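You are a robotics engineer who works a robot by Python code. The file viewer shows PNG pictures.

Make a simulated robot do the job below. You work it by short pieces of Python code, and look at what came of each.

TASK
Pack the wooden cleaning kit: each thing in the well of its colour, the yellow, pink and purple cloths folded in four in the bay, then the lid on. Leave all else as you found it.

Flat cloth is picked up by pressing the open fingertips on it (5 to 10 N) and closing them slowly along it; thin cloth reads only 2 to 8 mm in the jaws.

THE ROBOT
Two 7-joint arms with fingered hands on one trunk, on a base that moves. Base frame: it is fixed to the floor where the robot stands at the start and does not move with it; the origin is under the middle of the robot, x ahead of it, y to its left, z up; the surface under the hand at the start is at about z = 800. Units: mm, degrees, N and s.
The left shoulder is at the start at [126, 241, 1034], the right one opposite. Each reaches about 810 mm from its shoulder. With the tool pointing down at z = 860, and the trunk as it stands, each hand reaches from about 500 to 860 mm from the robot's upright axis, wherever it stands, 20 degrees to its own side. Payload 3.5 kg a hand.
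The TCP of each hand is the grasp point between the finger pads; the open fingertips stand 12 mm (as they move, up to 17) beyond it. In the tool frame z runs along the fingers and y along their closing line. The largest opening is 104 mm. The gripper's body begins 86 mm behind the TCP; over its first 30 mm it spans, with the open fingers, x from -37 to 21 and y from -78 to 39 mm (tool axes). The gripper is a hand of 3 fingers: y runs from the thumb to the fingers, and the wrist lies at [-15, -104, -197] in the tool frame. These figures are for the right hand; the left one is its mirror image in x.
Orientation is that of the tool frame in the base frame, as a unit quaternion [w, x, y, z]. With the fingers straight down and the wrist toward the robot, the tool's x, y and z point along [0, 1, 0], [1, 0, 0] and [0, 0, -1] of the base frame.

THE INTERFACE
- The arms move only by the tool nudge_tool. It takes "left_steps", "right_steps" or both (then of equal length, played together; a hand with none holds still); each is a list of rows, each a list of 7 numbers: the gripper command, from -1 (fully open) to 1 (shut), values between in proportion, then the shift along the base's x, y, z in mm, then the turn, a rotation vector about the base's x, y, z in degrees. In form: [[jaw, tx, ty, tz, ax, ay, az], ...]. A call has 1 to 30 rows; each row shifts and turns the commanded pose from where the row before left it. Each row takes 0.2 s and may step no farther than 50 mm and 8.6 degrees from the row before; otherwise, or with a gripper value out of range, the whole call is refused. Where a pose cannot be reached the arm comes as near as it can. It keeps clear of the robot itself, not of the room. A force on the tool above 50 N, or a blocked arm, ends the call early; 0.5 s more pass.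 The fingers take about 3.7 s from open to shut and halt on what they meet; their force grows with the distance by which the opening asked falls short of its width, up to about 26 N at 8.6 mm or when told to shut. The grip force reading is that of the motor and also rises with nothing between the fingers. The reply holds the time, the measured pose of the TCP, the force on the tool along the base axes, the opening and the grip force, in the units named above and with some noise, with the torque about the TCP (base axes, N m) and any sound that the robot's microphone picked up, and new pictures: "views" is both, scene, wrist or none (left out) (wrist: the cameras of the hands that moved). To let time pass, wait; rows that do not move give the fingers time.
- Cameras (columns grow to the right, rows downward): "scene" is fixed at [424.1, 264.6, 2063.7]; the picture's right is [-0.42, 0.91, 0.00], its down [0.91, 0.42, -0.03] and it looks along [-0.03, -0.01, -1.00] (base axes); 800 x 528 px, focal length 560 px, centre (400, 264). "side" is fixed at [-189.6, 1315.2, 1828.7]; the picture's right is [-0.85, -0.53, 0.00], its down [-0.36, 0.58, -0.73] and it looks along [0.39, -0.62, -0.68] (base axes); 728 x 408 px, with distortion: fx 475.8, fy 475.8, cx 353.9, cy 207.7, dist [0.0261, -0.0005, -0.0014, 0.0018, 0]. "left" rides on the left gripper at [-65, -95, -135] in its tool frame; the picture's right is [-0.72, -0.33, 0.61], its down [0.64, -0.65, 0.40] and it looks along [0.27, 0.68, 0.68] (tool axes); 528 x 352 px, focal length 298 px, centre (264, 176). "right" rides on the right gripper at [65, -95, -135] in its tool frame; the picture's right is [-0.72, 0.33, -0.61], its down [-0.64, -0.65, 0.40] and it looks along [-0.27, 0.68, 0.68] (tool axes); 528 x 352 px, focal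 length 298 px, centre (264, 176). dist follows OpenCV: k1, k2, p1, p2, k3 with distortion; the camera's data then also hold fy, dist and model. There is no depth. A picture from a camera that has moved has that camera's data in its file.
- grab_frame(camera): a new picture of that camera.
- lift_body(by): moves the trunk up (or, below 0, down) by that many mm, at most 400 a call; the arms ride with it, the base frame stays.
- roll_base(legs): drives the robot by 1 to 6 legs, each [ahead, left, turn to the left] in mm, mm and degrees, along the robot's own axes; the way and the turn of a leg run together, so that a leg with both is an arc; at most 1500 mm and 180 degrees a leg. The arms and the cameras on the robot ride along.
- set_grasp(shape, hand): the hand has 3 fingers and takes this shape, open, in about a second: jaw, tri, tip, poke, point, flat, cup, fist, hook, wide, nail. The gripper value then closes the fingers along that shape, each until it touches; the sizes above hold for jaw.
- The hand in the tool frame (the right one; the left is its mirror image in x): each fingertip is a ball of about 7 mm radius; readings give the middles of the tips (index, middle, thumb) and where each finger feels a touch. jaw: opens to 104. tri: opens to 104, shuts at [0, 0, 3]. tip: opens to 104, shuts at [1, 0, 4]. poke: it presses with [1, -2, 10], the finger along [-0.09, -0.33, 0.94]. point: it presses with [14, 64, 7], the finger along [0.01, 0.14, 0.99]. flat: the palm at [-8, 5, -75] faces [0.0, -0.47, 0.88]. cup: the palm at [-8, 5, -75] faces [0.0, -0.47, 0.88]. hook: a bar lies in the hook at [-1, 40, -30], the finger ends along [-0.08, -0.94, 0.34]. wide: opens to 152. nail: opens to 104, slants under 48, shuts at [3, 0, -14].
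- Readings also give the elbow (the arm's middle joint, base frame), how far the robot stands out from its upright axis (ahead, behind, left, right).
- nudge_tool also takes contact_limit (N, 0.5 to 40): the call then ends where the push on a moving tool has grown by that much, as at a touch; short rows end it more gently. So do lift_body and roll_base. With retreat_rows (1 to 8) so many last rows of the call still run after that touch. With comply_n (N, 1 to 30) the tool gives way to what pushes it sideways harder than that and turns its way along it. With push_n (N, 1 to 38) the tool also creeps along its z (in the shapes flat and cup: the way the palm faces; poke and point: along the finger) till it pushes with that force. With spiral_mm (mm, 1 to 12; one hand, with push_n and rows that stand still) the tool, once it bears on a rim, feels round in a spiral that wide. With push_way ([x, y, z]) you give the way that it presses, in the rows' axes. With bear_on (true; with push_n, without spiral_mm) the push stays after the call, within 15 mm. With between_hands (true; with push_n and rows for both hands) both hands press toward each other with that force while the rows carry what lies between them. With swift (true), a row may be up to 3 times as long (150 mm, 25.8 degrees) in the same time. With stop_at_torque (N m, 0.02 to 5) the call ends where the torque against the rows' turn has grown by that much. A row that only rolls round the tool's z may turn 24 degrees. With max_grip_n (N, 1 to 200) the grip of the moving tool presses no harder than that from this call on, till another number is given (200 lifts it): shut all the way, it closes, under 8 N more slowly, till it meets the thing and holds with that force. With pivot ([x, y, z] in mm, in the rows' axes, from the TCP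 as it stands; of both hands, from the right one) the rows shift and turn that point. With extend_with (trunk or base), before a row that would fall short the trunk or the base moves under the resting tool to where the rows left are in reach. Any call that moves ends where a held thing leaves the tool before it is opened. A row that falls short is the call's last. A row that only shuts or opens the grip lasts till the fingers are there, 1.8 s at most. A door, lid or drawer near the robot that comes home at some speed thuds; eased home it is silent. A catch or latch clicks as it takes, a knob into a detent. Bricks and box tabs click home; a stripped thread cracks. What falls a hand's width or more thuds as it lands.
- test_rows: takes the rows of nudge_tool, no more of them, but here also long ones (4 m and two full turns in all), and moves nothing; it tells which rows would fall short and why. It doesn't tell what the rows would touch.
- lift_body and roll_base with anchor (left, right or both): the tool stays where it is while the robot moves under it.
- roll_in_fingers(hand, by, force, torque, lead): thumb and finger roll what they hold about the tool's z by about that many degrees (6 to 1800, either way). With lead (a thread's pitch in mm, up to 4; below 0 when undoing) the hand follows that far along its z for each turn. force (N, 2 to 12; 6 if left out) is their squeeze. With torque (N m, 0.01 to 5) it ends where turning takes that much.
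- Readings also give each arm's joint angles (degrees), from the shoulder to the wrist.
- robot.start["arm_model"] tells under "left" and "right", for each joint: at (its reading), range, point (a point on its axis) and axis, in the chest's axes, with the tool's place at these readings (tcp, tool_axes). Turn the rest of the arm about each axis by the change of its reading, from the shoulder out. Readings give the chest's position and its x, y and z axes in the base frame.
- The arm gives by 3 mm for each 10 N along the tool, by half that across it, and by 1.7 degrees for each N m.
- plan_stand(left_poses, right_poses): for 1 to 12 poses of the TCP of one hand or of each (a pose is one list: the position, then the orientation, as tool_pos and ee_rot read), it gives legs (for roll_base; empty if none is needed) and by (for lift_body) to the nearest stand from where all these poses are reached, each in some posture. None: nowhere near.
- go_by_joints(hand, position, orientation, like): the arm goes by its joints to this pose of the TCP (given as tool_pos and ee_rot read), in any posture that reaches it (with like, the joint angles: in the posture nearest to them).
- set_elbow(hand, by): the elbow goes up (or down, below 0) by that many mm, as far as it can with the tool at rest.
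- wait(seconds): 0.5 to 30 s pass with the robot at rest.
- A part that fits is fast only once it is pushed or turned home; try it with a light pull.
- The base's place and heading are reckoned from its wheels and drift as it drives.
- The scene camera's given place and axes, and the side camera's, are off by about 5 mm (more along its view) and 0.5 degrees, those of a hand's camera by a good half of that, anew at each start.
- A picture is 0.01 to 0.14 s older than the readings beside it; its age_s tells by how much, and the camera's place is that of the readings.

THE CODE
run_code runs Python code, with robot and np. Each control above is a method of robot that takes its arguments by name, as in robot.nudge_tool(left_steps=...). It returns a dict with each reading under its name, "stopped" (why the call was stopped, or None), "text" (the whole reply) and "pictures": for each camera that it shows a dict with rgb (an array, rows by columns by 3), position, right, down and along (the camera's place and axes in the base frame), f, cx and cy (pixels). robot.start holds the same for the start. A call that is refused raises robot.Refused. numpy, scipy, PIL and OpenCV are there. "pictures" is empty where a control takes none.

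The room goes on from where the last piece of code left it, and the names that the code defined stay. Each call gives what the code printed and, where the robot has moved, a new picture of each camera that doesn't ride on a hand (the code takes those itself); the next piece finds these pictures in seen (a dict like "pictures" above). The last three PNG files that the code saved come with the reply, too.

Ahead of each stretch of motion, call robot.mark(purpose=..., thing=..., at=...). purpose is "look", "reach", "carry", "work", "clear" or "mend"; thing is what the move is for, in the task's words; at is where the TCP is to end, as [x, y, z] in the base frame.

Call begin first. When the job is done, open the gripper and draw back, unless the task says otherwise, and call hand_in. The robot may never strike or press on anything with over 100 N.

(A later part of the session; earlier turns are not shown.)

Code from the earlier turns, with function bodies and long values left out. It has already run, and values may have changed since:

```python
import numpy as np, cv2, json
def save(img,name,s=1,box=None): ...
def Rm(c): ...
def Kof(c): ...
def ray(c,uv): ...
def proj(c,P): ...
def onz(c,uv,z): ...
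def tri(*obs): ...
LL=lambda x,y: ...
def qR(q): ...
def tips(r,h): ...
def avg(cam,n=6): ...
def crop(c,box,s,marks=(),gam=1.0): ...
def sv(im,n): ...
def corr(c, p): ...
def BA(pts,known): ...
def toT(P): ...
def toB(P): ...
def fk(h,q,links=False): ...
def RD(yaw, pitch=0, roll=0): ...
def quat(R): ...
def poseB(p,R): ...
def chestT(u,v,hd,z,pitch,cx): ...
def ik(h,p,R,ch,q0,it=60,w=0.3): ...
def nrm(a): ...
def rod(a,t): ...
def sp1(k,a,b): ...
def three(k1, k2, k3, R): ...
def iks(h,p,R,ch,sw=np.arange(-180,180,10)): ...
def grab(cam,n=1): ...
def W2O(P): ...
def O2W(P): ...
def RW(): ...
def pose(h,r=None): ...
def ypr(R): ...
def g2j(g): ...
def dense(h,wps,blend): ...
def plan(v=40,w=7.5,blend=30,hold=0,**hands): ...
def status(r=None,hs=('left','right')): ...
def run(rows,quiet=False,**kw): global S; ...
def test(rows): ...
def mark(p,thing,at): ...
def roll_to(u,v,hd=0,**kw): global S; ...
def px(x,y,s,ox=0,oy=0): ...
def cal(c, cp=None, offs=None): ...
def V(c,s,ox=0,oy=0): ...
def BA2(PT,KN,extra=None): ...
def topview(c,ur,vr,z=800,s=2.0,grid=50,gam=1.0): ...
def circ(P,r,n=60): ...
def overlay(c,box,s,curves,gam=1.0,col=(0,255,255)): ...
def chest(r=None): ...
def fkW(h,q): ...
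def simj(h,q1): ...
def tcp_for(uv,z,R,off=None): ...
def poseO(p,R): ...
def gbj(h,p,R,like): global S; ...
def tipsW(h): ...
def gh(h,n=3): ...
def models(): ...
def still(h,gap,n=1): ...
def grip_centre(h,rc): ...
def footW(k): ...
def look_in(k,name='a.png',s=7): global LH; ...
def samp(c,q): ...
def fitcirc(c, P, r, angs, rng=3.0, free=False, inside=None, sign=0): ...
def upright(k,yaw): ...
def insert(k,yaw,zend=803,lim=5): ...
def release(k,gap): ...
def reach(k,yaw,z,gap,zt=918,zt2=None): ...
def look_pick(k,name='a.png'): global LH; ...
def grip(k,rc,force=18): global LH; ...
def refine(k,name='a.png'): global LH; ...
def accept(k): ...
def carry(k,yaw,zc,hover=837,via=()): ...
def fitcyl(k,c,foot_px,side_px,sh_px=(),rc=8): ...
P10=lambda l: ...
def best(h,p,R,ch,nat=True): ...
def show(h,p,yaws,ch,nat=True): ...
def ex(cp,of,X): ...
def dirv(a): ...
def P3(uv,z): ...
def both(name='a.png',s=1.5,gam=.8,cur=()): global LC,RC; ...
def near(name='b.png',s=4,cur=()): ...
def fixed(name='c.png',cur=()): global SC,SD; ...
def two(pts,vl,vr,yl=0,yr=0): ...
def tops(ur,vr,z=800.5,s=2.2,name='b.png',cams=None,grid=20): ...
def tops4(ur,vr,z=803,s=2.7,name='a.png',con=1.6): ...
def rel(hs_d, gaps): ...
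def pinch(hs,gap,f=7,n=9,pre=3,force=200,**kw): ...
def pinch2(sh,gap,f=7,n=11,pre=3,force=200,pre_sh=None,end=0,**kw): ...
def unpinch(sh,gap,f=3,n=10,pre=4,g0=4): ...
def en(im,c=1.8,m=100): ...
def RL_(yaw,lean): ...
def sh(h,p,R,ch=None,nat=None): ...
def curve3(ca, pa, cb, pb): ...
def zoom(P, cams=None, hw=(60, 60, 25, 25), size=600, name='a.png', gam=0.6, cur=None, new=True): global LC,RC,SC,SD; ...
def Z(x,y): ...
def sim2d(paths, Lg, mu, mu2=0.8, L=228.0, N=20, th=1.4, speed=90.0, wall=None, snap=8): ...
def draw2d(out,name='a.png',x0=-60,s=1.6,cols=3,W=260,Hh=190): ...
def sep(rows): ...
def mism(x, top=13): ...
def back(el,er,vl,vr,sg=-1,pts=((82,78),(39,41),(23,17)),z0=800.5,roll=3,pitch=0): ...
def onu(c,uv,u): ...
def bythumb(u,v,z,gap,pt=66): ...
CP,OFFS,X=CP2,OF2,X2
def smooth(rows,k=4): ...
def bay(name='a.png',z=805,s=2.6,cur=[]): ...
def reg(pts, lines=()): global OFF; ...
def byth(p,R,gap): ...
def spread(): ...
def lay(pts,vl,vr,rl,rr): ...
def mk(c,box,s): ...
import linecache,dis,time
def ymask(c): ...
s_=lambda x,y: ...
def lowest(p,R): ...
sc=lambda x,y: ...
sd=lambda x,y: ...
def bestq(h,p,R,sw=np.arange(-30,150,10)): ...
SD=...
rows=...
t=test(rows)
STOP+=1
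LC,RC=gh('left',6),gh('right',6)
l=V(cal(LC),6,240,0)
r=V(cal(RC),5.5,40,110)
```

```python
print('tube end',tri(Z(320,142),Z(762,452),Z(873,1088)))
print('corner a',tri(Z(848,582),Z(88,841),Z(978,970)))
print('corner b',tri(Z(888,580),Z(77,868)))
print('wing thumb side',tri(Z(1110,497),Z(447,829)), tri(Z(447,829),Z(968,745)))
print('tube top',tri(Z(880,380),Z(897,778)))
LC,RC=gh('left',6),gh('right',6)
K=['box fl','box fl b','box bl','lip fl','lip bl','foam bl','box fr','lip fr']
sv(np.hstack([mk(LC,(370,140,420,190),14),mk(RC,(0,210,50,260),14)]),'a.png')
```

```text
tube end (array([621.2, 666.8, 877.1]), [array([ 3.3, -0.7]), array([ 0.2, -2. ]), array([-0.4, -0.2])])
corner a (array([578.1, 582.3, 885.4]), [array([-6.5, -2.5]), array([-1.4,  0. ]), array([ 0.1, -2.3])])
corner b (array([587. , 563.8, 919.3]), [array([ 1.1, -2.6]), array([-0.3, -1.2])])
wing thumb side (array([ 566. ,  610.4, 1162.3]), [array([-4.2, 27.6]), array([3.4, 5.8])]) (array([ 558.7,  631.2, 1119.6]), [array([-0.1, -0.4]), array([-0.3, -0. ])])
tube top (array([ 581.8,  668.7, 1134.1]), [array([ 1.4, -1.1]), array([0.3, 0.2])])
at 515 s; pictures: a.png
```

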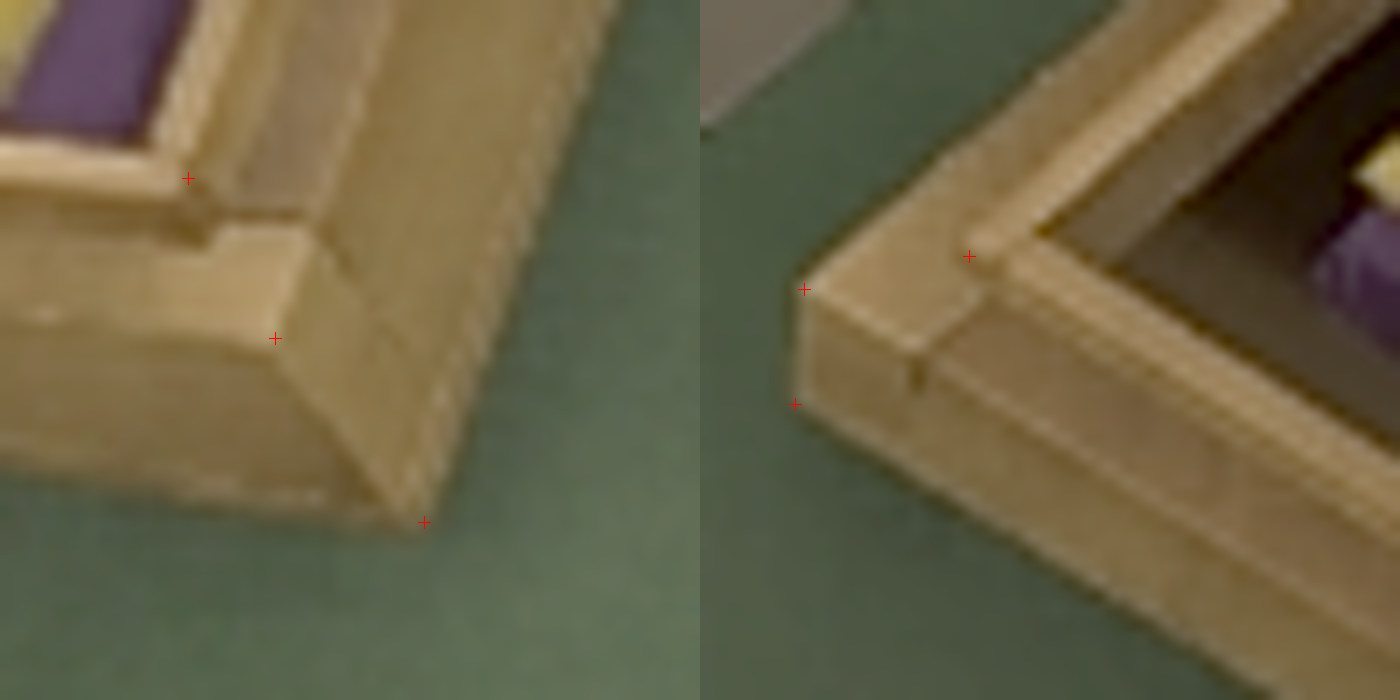

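```python
s94=''.join(linecache.getlines('code94'));s0=s94[:s94.index('def draw2d')]
s1=s0.replace("        if k%5==0:","""        if wall is not None:
            Wc=np.array(wall,float);d=Wc[:,None,None,:2]-x[None,:,:-1];s=np.clip((d*t).sum(3)/l,0,1);r_=s[...,None]*e-d;dd=np.linalg.norm(r_,axis=3);fn=np.maximum(0,Wc[:,2,None,None]-dd)*kc*.25
            vr=v[:,:-1]*(1-s[...,None])+v[:,1:]*s[...,None];vt=(vr*t).sum(3);fc=fn[...,None]*r_/dd[...,None]-(np.sign(vt)*np.minimum(mu[:,None]*fn,np.abs(vt)*700*(fn>0)))[...,None]*t
            F[:,:-1]+=(fc*(1-s[...,None])).sum(0);F[:,1:]+=(fc*s[...,None]).sum(0)
        if k%5==0:""").replace('def sim2d','def sim2s')
exec(s1)
wall=[(4,35,4),(3.5,20,5),(3.5,8,5),(49,22,5),(48,12,5)]+[(x,12,14) for x in range(62,140,12)]+[(150,30,13)]
P=[];Ls=[];ms=[]
V_=[[(28,280,0),(30,245,0),(80,228,0),(168,138,0),(125,112,0),(72,72,0)],[(28,280,0),(30,240,0),(90,218,0),(165,135,0),(120,108,0),(68,70,0)],[(20,280,0),(20,236,0),(75,222,0),(165,135,0),(120,108,0),(65,70,0)]]
for Lg_ in(12,17):
  for m_ in(.5,.9):
    for vv in V_: P.append(vv);Ls.append(Lg_);ms.append(m_)
t0=time.time();out=sim2s(P,Ls,ms,L=232,N=30,snap=14,th=2.8,wall=wall,speed=80);print(time.time()-t0)
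for b in range(len(P)): print(Ls[b],ms[b],b%3,'edge',(800-out[-1,b,-1,0]).round(),out[-1,b,-1,1].round(),'fold u',800-out[-1,b,:,0].max().round(),'loop top z',803.5+out[-1,b,8:,1].max().round())
draw2d(out,x0=-30,Hh=260)
```

```text
11.28104829788208
12 0.5 0 edge 757.0 1.0 fold u 665.0 loop top z 839.5
12 0.5 1 edge 779.0 1.0 fold u 665.0 loop top z 838.5
12 0.5 2 edge 783.0 1.0 fold u 671.0 loop top z 839.5
12 0.9 0 edge 757.0 1.0 fold u 664.0 loop top z 839.5
12 0.9 1 edge 770.0 1.0 fold u 664.0 loop top z 839.5
12 0.9 2 edge 772.0 1.0 fold u 665.0 loop top z 839.5
17 0.5 0 edge 797.0 1.0 fold u 669.0 loop top z 844.5
17 0.5 1 edge 797.0 1.0 fold u 671.0 loop top z 843.5
17 0.5 2 edge 802.0 1.0 fold u 673.0 loop top z 844.5
17 0.9 0 edge 759.0 1.0 fold u 664.0 loop top z 843.5
17 0.9 1 edge 769.0 1.0 fold u 663.0 loop top z 843.5
17 0.9 2 edge 777.0 1.0 fold u 666.0 loop top z 843.5
at 515 s; pictures: a.png
```

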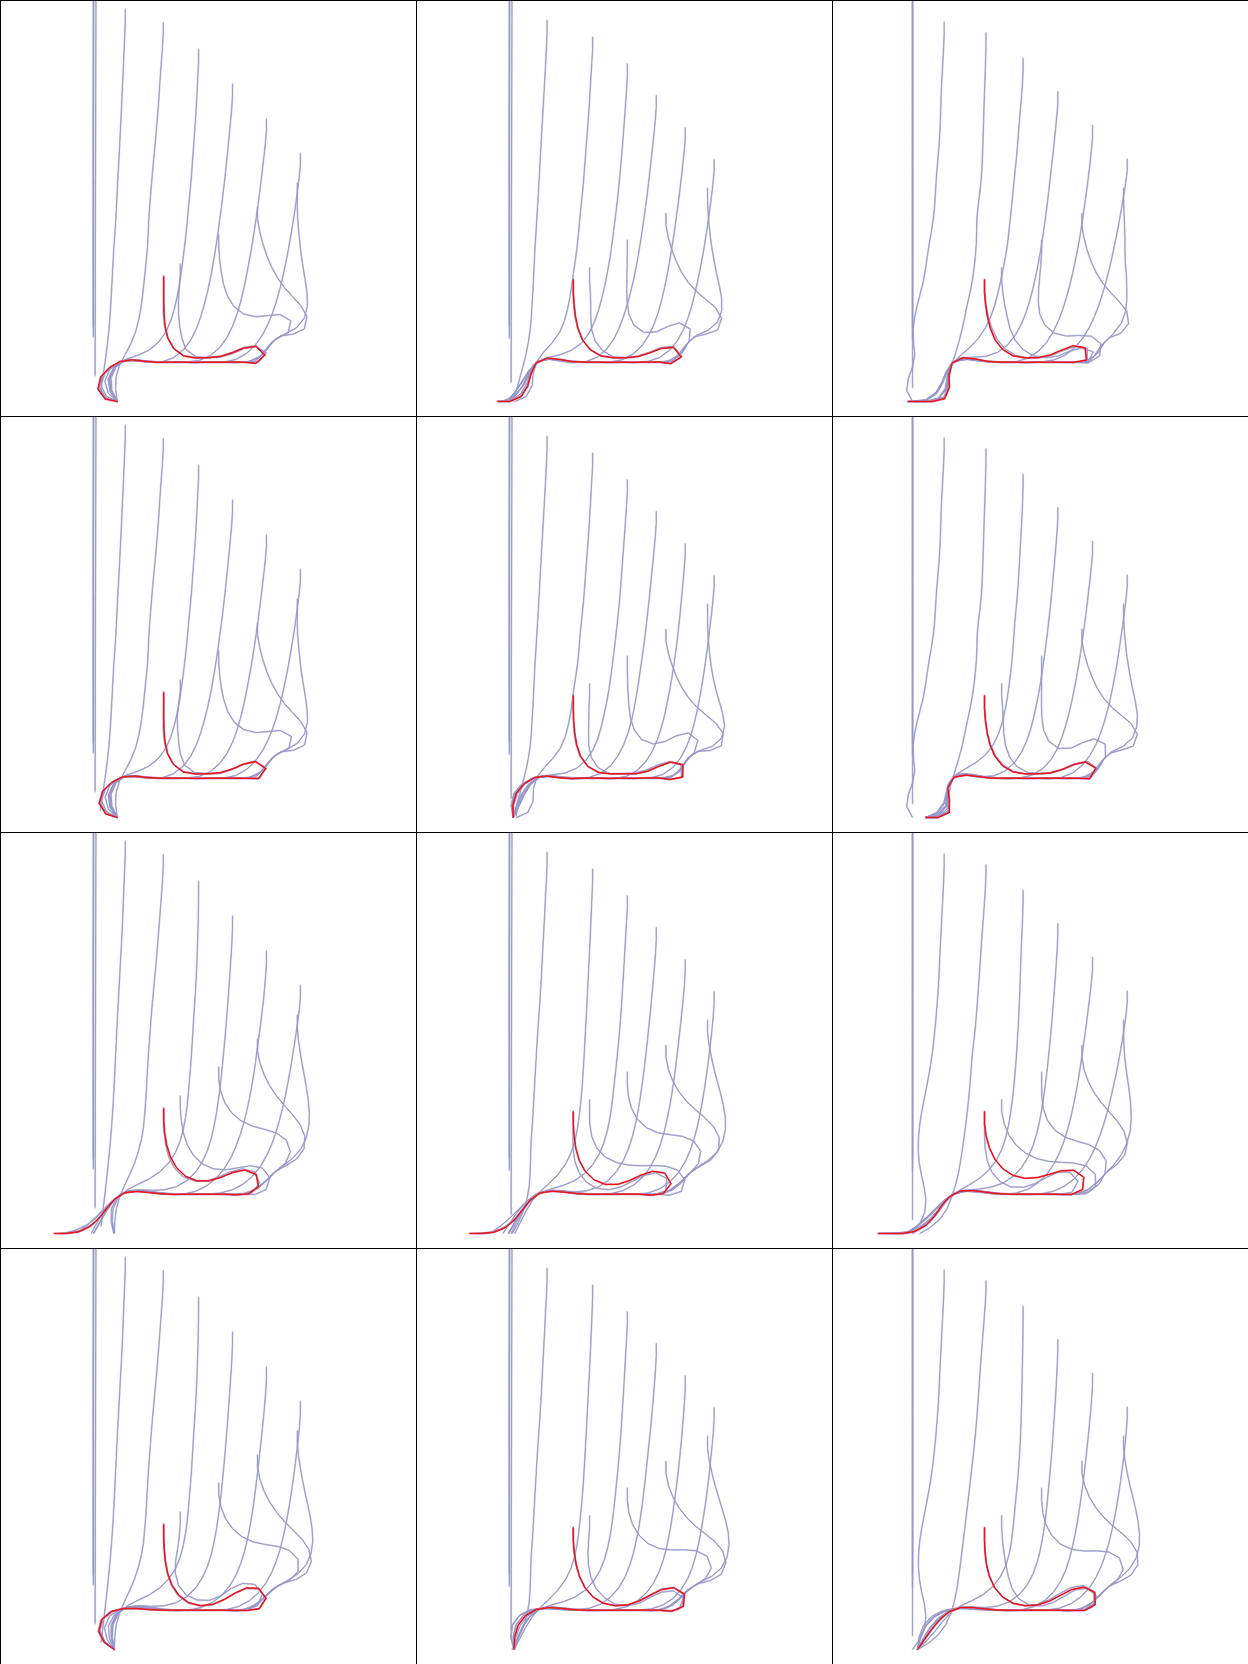

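```python
P=[];Ls=[];ms=[]
V_=[[(28,280,0),(36,250,0),(85,238,0),(172,152,0),(125,114,0),(72,72,0)],[(28,280,0),(36,246,0),(85,233,0),(172,148,0),(125,114,0),(72,72,0)],[(28,280,0),(36,254,0),(85,236,0),(172,150,0),(125,114,0),(72,72,0)]]
for Lg_ in(12,17):
  for m_ in(.5,.9):
    for vv in V_: P.append(vv);Ls.append(Lg_);ms.append(m_)
out=sim2s(P,Ls,ms,L=232,N=30,snap=14,th=2.8,wall=wall,speed=80)
for b in range(len(P)): print(Ls[b],ms[b],b%3,'edge',(800-out[-1,b,-1,0]).round(),out[-1,b,-1,1].round(),'fold u',800-out[-1,b,:,0].max().round(),'loop top z',803.5+out[-1,b,8:,1].max().round())
draw2d(out,x0=-30,Hh=160)
```

```text
12 0.5 0 edge 767.0 1.0 fold u 663.0 loop top z 839.5
12 0.5 1 edge 765.0 1.0 fold u 663.0 loop top z 839.5
12 0.5 2 edge 765.0 1.0 fold u 663.0 loop top z 839.5
12 0.9 0 edge 764.0 1.0 fold u 663.0 loop top z 839.5
12 0.9 1 edge 766.0 1.0 fold u 663.0 loop top z 839.5
12 0.9 2 edge 766.0 1.0 fold u 663.0 loop top z 839.5
17 0.5 0 edge 795.0 1.0 fold u 667.0 loop top z 844.5
17 0.5 1 edge 796.0 1.0 fold u 668.0 loop top z 844.5
17 0.5 2 edge 796.0 1.0 fold u 668.0 loop top z 844.5
17 0.9 0 edge 770.0 1.0 fold u 662.0 loop top z 843.5
17 0.9 1 edge 771.0 1.0 fold u 662.0 loop top z 843.5
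17 0.9 2 edge 771.0 1.0 fold u 662.0 loop top z 843.5
at 515 s; pictures: a.png
```

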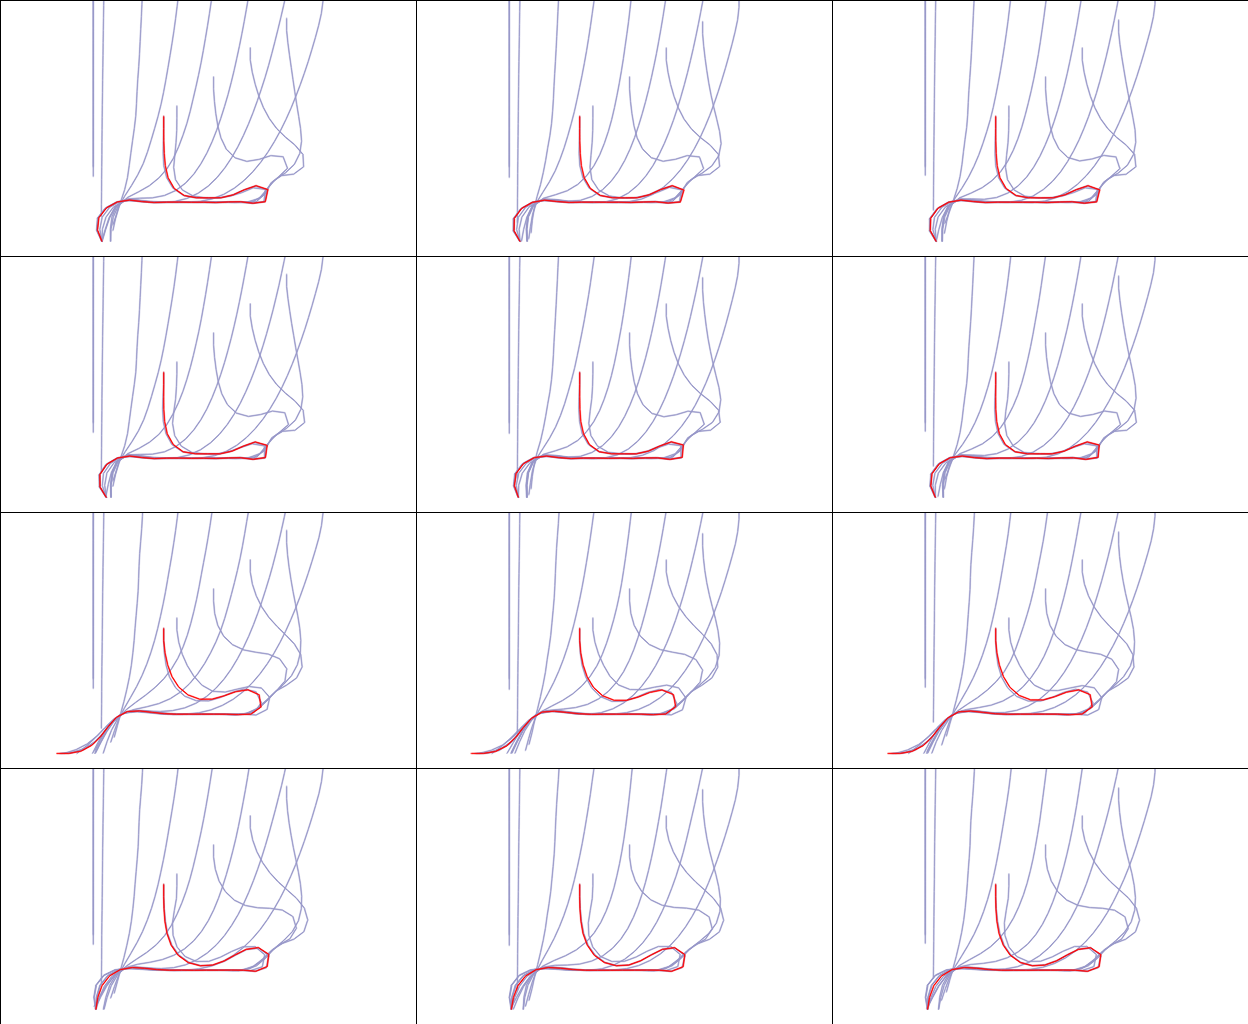

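```python
P=[];Ls=[];ms=[]
V_=[[(28,280,0),(40,248,0),(101,234,0),(148,205,0),(176,168,0),(172,146,0),(125,114,0),(72,72,0)],[(28,280,0),(40,250,0),(101,238,0),(150,208,0),(178,170,0),(174,146,0),(125,114,0),(72,72,0)],[(28,280,0),(40,250,0),(101,236,0),(140,205,0),(165,170,0),(172,146,0),(125,114,0),(72,72,0)]]
for Lg_ in(12,17):
  for m_ in(.5,.9):
    for vv in V_: P.append(vv);Ls.append(Lg_);ms.append(m_)
out=sim2s(P,Ls,ms,L=232,N=30,snap=14,th=2.8,wall=wall,speed=80)
for b in range(len(P)): print(Ls[b],ms[b],b%3,'edge',(800-out[-1,b,-1,0]).round(),out[-1,b,-1,1].round(),'fold u',800-out[-1,b,:,0].max().round(),'loop top z',803.5+out[-1,b,8:,1].max().round())
draw2d(out,x0=-30,Hh=160)
```

```text
12 0.5 0 edge 757.0 27.0 fold u 657.0 loop top z 853.5
12 0.5 1 edge 748.0 26.0 fold u 654.0 loop top z 855.5
12 0.5 2 edge 764.0 15.0 fold u 662.0 loop top z 845.5
12 0.9 0 edge 764.0 23.0 fold u 661.0 loop top z 849.5
12 0.9 1 edge 752.0 27.0 fold u 656.0 loop top z 855.5
12 0.9 2 edge 764.0 15.0 fold u 662.0 loop top z 845.5
17 0.5 0 edge 762.0 26.0 fold u 661.0 loop top z 849.5
17 0.5 1 edge 754.0 27.0 fold u 659.0 loop top z 855.5
17 0.5 2 edge 770.0 18.0 fold u 662.0 loop top z 845.5
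17 0.9 0 edge 766.0 22.0 fold u 662.0 loop top z 848.5
17 0.9 1 edge 757.0 27.0 fold u 660.0 loop top z 853.5
17 0.9 2 edge 770.0 18.0 fold u 662.0 loop top z 845.5
at 515 s; pictures: a.png
```

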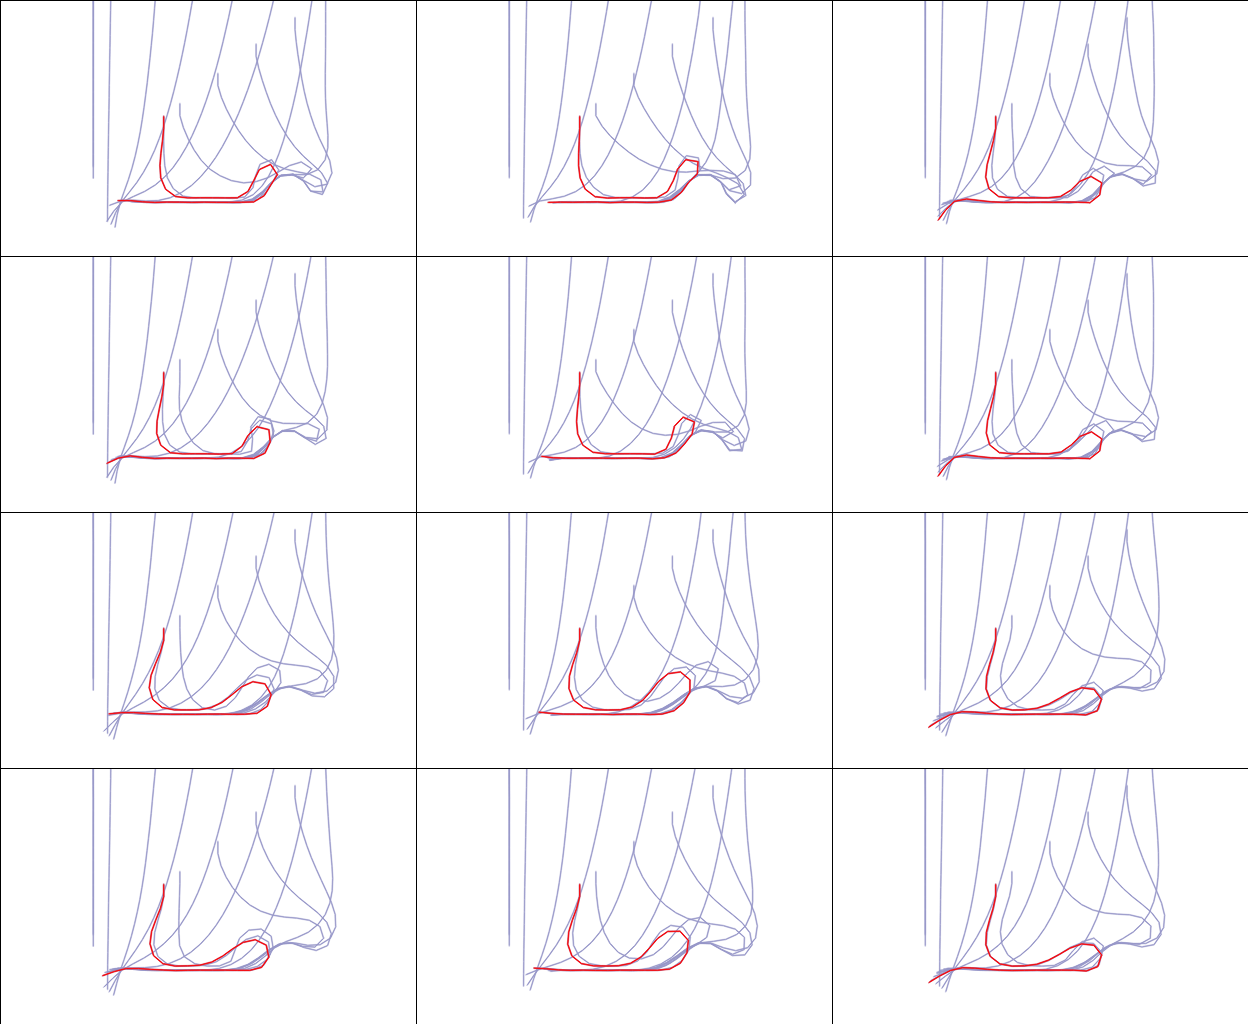

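```python
rows=smooth(plan(right=[([756,657,1098],RD(14,14,2))],v=22));t=test(rows);print(len(rows['right_steps']),t)
if 'short' not in t:
    mark('carry','pink cloth',[756,657,1098]);run(rows)
time.sleep(2)
zoom([765,655,890],hw=(120,150,70,60),size=650,cur=[])
```

```text
12 every row is in reach
right fingertips at the last pose, as now bent (base frame): [[371.0, 935.0, 1094.0], [383.0, 919.0, 1094.0], [368.0, 921.0, 1092.0]]
right [ 756.7  656.2 1097.6] ypr [13.8 14.   2.2] gap 0.0 grip 17.9 F [1.1 0.4 0.5] q [76, 28, -61, 88, 42, -66, 40] el [ 432.  405. 1184.]
  t 517.4 stopped: None ["right joints allow a turn about the tool's z of: [100.0, -80.0]"]
at 517 s; pictures: scene, side, a.png
```

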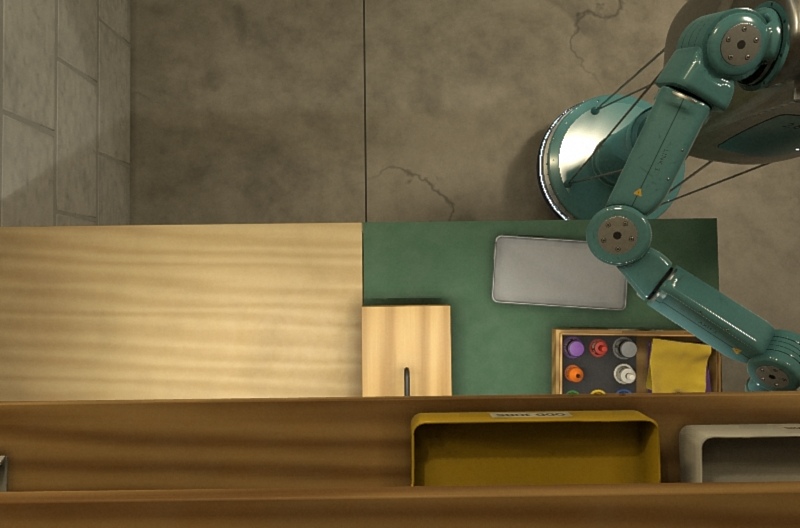

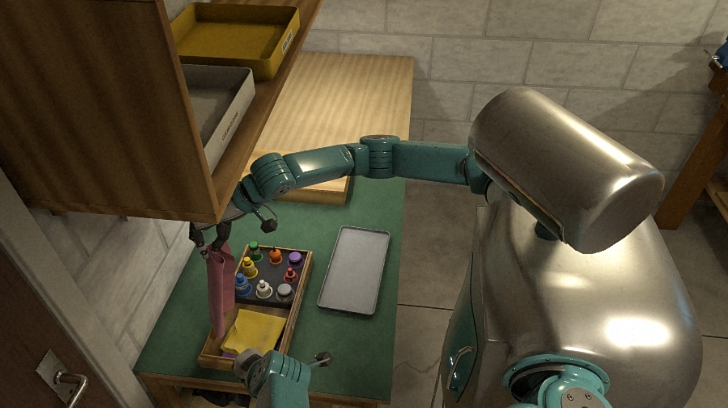

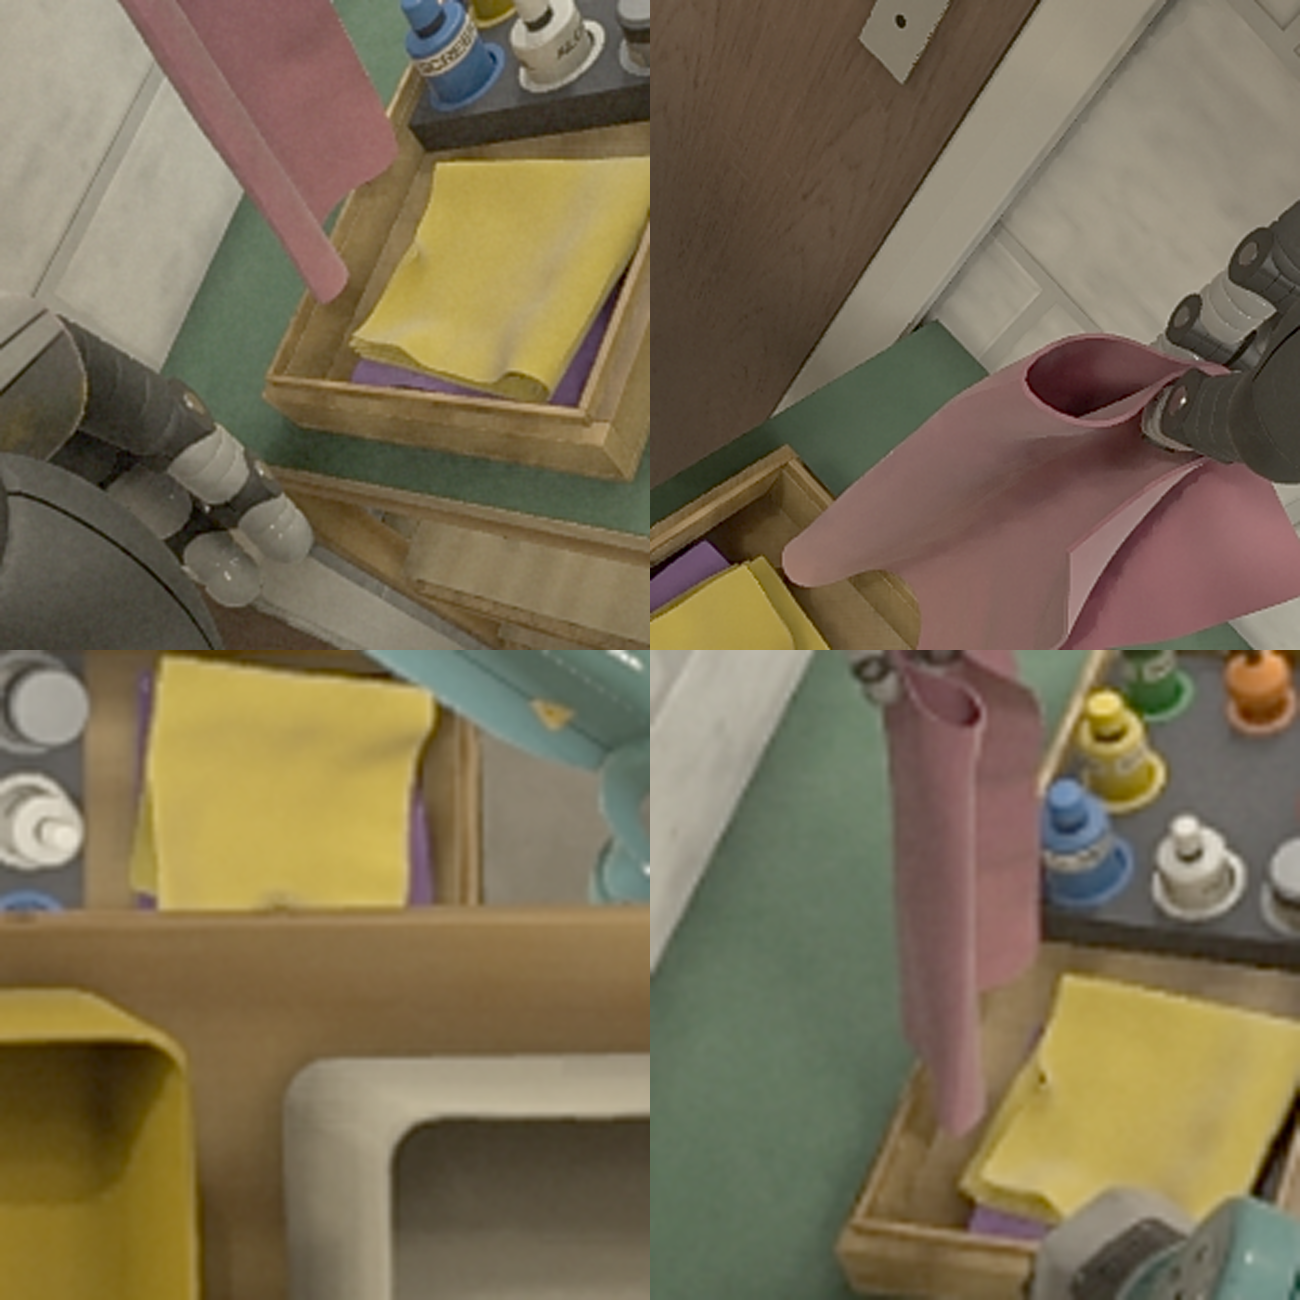

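```python
print('tube end',tri(Z(326,302),Z(783,558)),tri(Z(326,302),Z(783,558),Z(955,1137)))
print('tube near',tri(Z(347,278),Z(810,587)))
print('corner',tri(Z(397,152),Z(1036,960)))
sv(crop(RC,(0,220,330,352),4,gam=.6),'b.png')
cl=Z(0,0)[0]
for q in[(397,152),(385,178),(355,188),(322,222)]: print([onz(cl,[Z(*q)[1]],z).round() for z in(858,868)])
```

```text
tube end (array([760.9, 710. , 856. ]), [array([ 1.4, -0.6]), array([ 0.5, -2.2])]) (array([762.7, 710. , 854.4]), [array([1.1, 0.1]), array([ 1.8, -2.9]), array([ 0.7, -0.1])])
tube near (array([762.6, 691.7, 848.8]), [array([ 0.7, -0.3]), array([ 0.3, -1.1])])
corner (array([756.3, 622.6, 858.8]), [array([ 0.3, -0.8]), array([-0.2,  0.4])])
[array([757., 623., 858.]), array([746., 633., 868.])]
[array([758., 639., 858.]), array([747., 648., 868.])]
[array([776., 643., 858.]), array([764., 652., 868.])]
[array([789., 663., 858.]), array([777., 671., 868.])]
at 517 s; pictures: b.png
```

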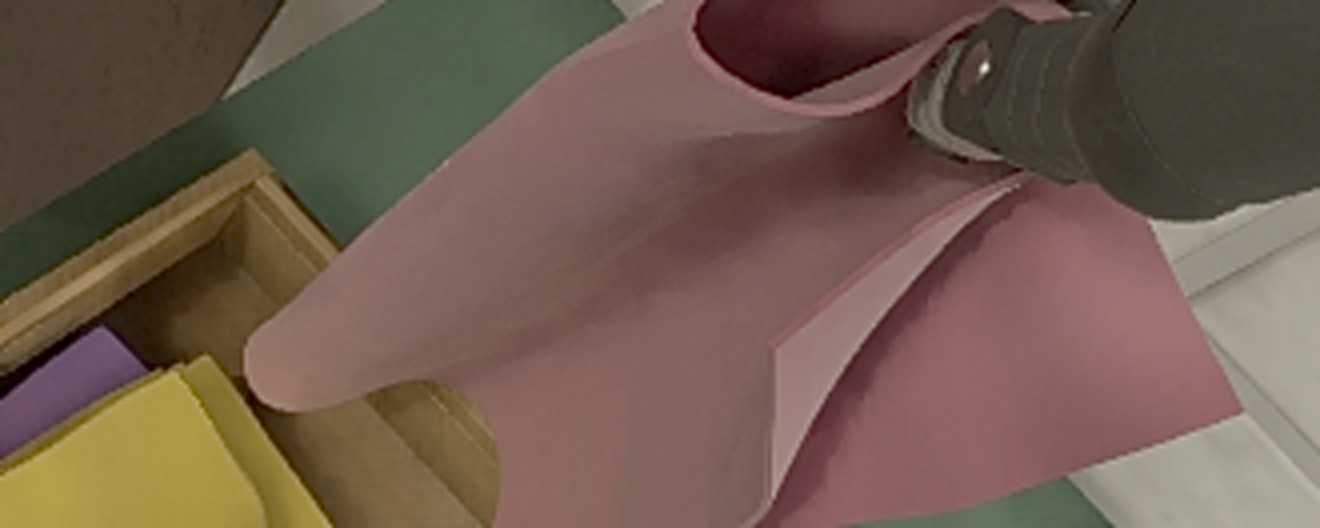

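```python
r=V(cal(RC),4,0,220)
for q in[(245,358),(300,410),(360,395),(420,380),(465,395),(493,430),(500,480),(497,525)]: print(q,[onz(r(*q)[0],[r(*q)[1]],z).round()[:2] for z in(850,857,864)])
print(curve3(Z(0,0)[0],[Z(*q)[1] for q in[(340,205),(322,222)]],cal(RC),[r(*q)[1] for q in[(420,380),(465,395),(493,430),(500,480),(497,525)]]))
print(onz(cal(SD),[Z(905,1040)[1]],857))
```

```text
(245, 358) [array([762., 709.]), array([759., 709.]), array([756., 708.])]
(300, 410) [array([762., 691.]), array([760., 690.]), array([757., 690.])]
(360, 395) [array([774., 683.]), array([771., 683.]), array([768., 683.])]
(420, 380) [array([786., 675.]), array([783., 676.]), array([780., 676.])]
(465, 395) [array([792., 664.]), array([788., 664.]), array([785., 665.])]
(493, 430) [array([791., 652.]), array([787., 653.]), array([784., 653.])]
(500, 480) [array([783., 642.]), array([780., 642.]), array([777., 643.])]
(497, 525) [array([776., 634.]), array([773., 635.]), array([770., 636.])]
[([786.6, 648.8, 853.4], np.float64(0.05)), ([787.0, 664.1, 859.6], np.float64(0.03))]
[800.8 668.1 857. ]
at 517 s; pictures: none, as the robot has not moved
```

```python
rows=smooth(plan(right=[([749,656,1090],RD(15,14,2)),([748,656,1072],RD(15,14,2)),([706,655,1051],RD(12,10,2)),([628,654,961],RD(3,0,1))],v=[8,9,14,17],blend=6),3)
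t=test(rows);print(len(rows['right_steps']),t)
if 'short' not in t:
    mark('work','pink cloth',[628,654,961]);run(rows)
bay(z=832)
```

```text
17 every row is in reach
right fingertips at the last pose, as now bent (base frame): [[259.0, 874.0, 956.0], [268.0, 856.0, 957.0], [253.0, 861.0, 957.0]]
right [628.  654.1 960.9] ypr [ 3.  -0.1  1. ] gap 0.0 grip 17.8 F [-0.1  0.5  0.3] q [61, 32, -68, 108, 31, -82, 64] el [ 394.  385. 1121.]
  t 521.1 stopped: None ["right joints allow a turn about the tool's z of: [140.0, -150.0]"]
at 521 s; pictures: scene, side, a.png, b.png
```

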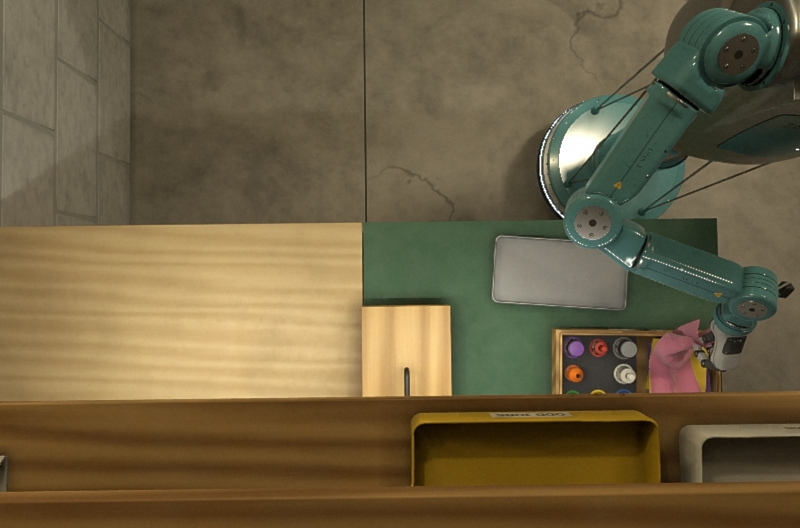

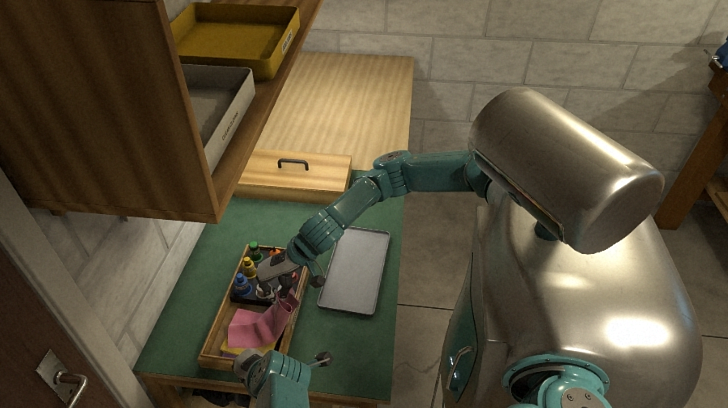

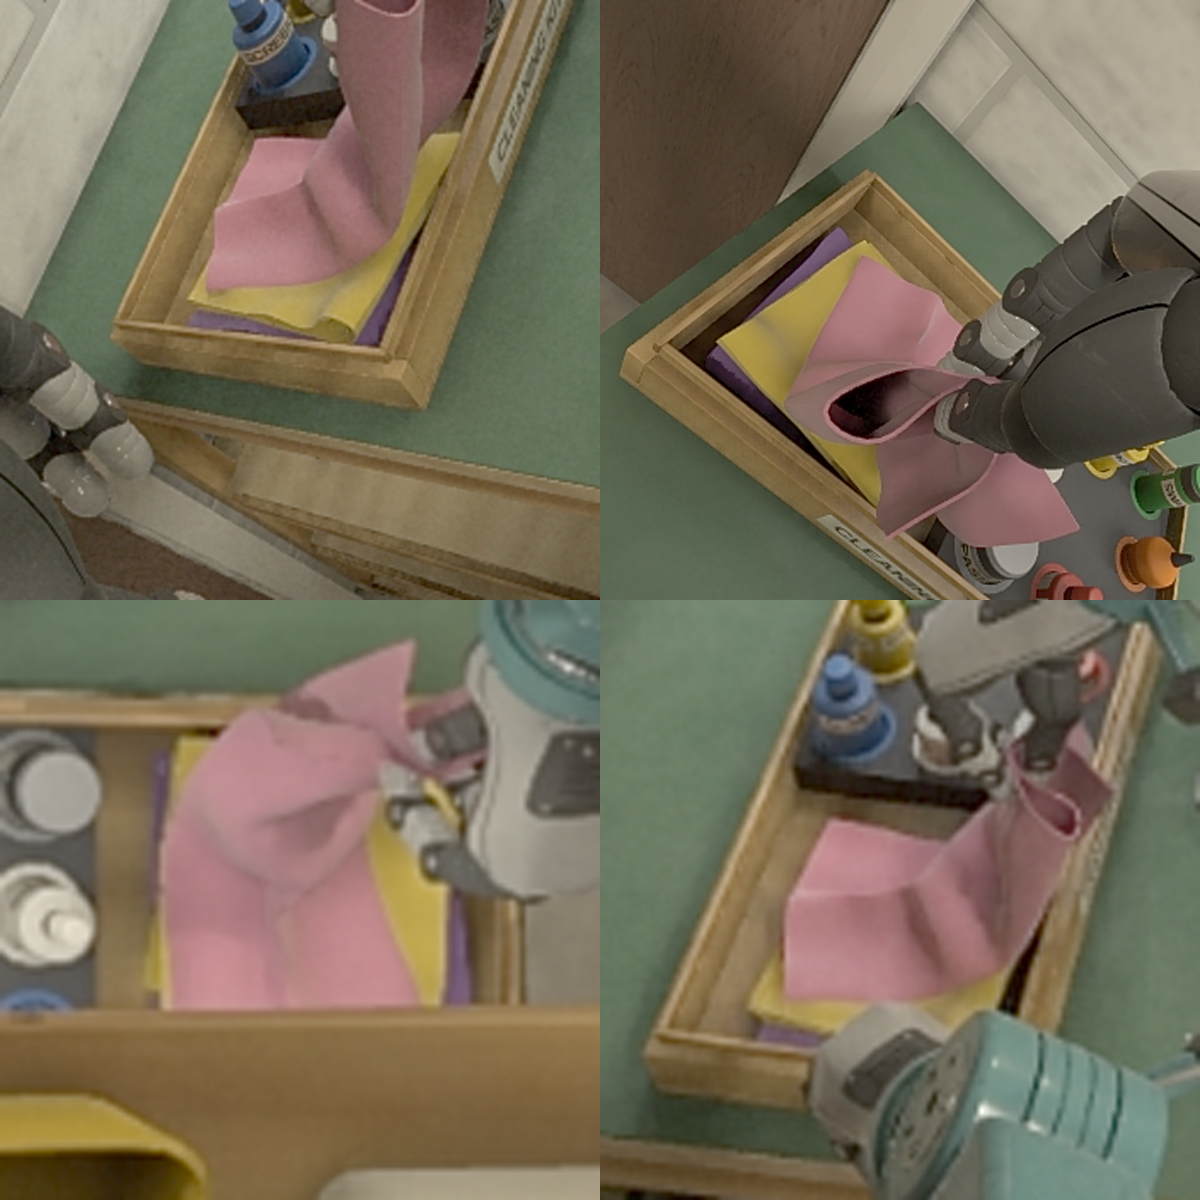

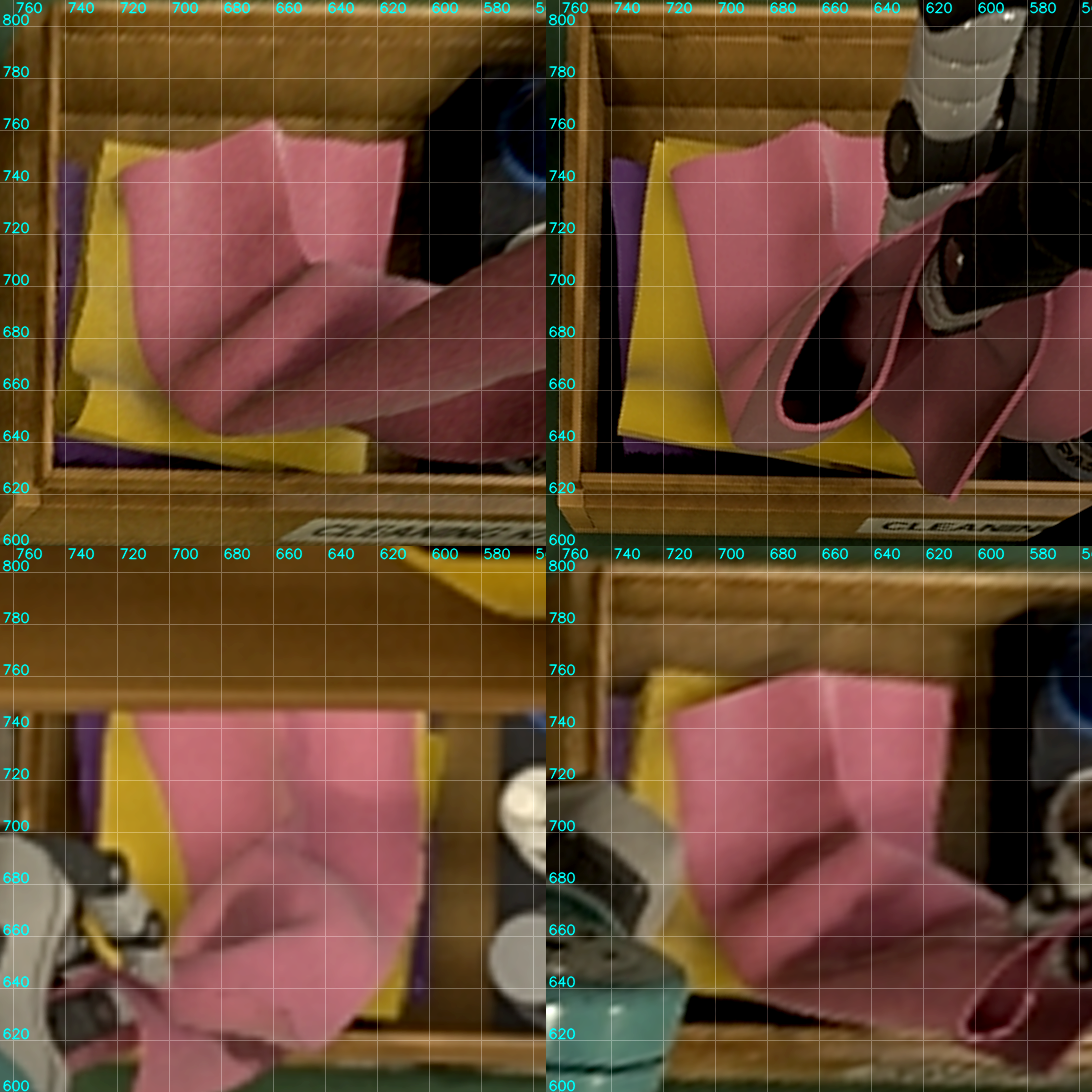

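```python
rows=plan(right=[([672,657,918],RD(2,-2,0)),([716,660,880],RD(2,-6,0))],v=[15,12],blend=15,hold=1)
t=test(rows);print(len(rows['right_steps']),t)
if 'short' not in t:
    mark('work','pink cloth',[716,660,880]);run(rows)
bay(z=842)
```

```text
12 every row is in reach
right fingertips at the last pose, as now bent (base frame): [[334.0, 919.0, 874.0], [343.0, 901.0, 875.0], [328.0, 907.0, 876.0]]
right [716.1 660.5 879.6] ypr [ 2.1 -5.9  0. ] gap 0.0 grip 18.5 F [ 0.5  0.5 -0.3] q [63, 17, -69, 68, 35, -66, 49] el [ 422.  461. 1113.]
  t 524.0 stopped: None ["right joints allow a turn about the tool's z of: [60.0, -60.0]"]
at 524 s; pictures: scene, side, a.png, b.png
```

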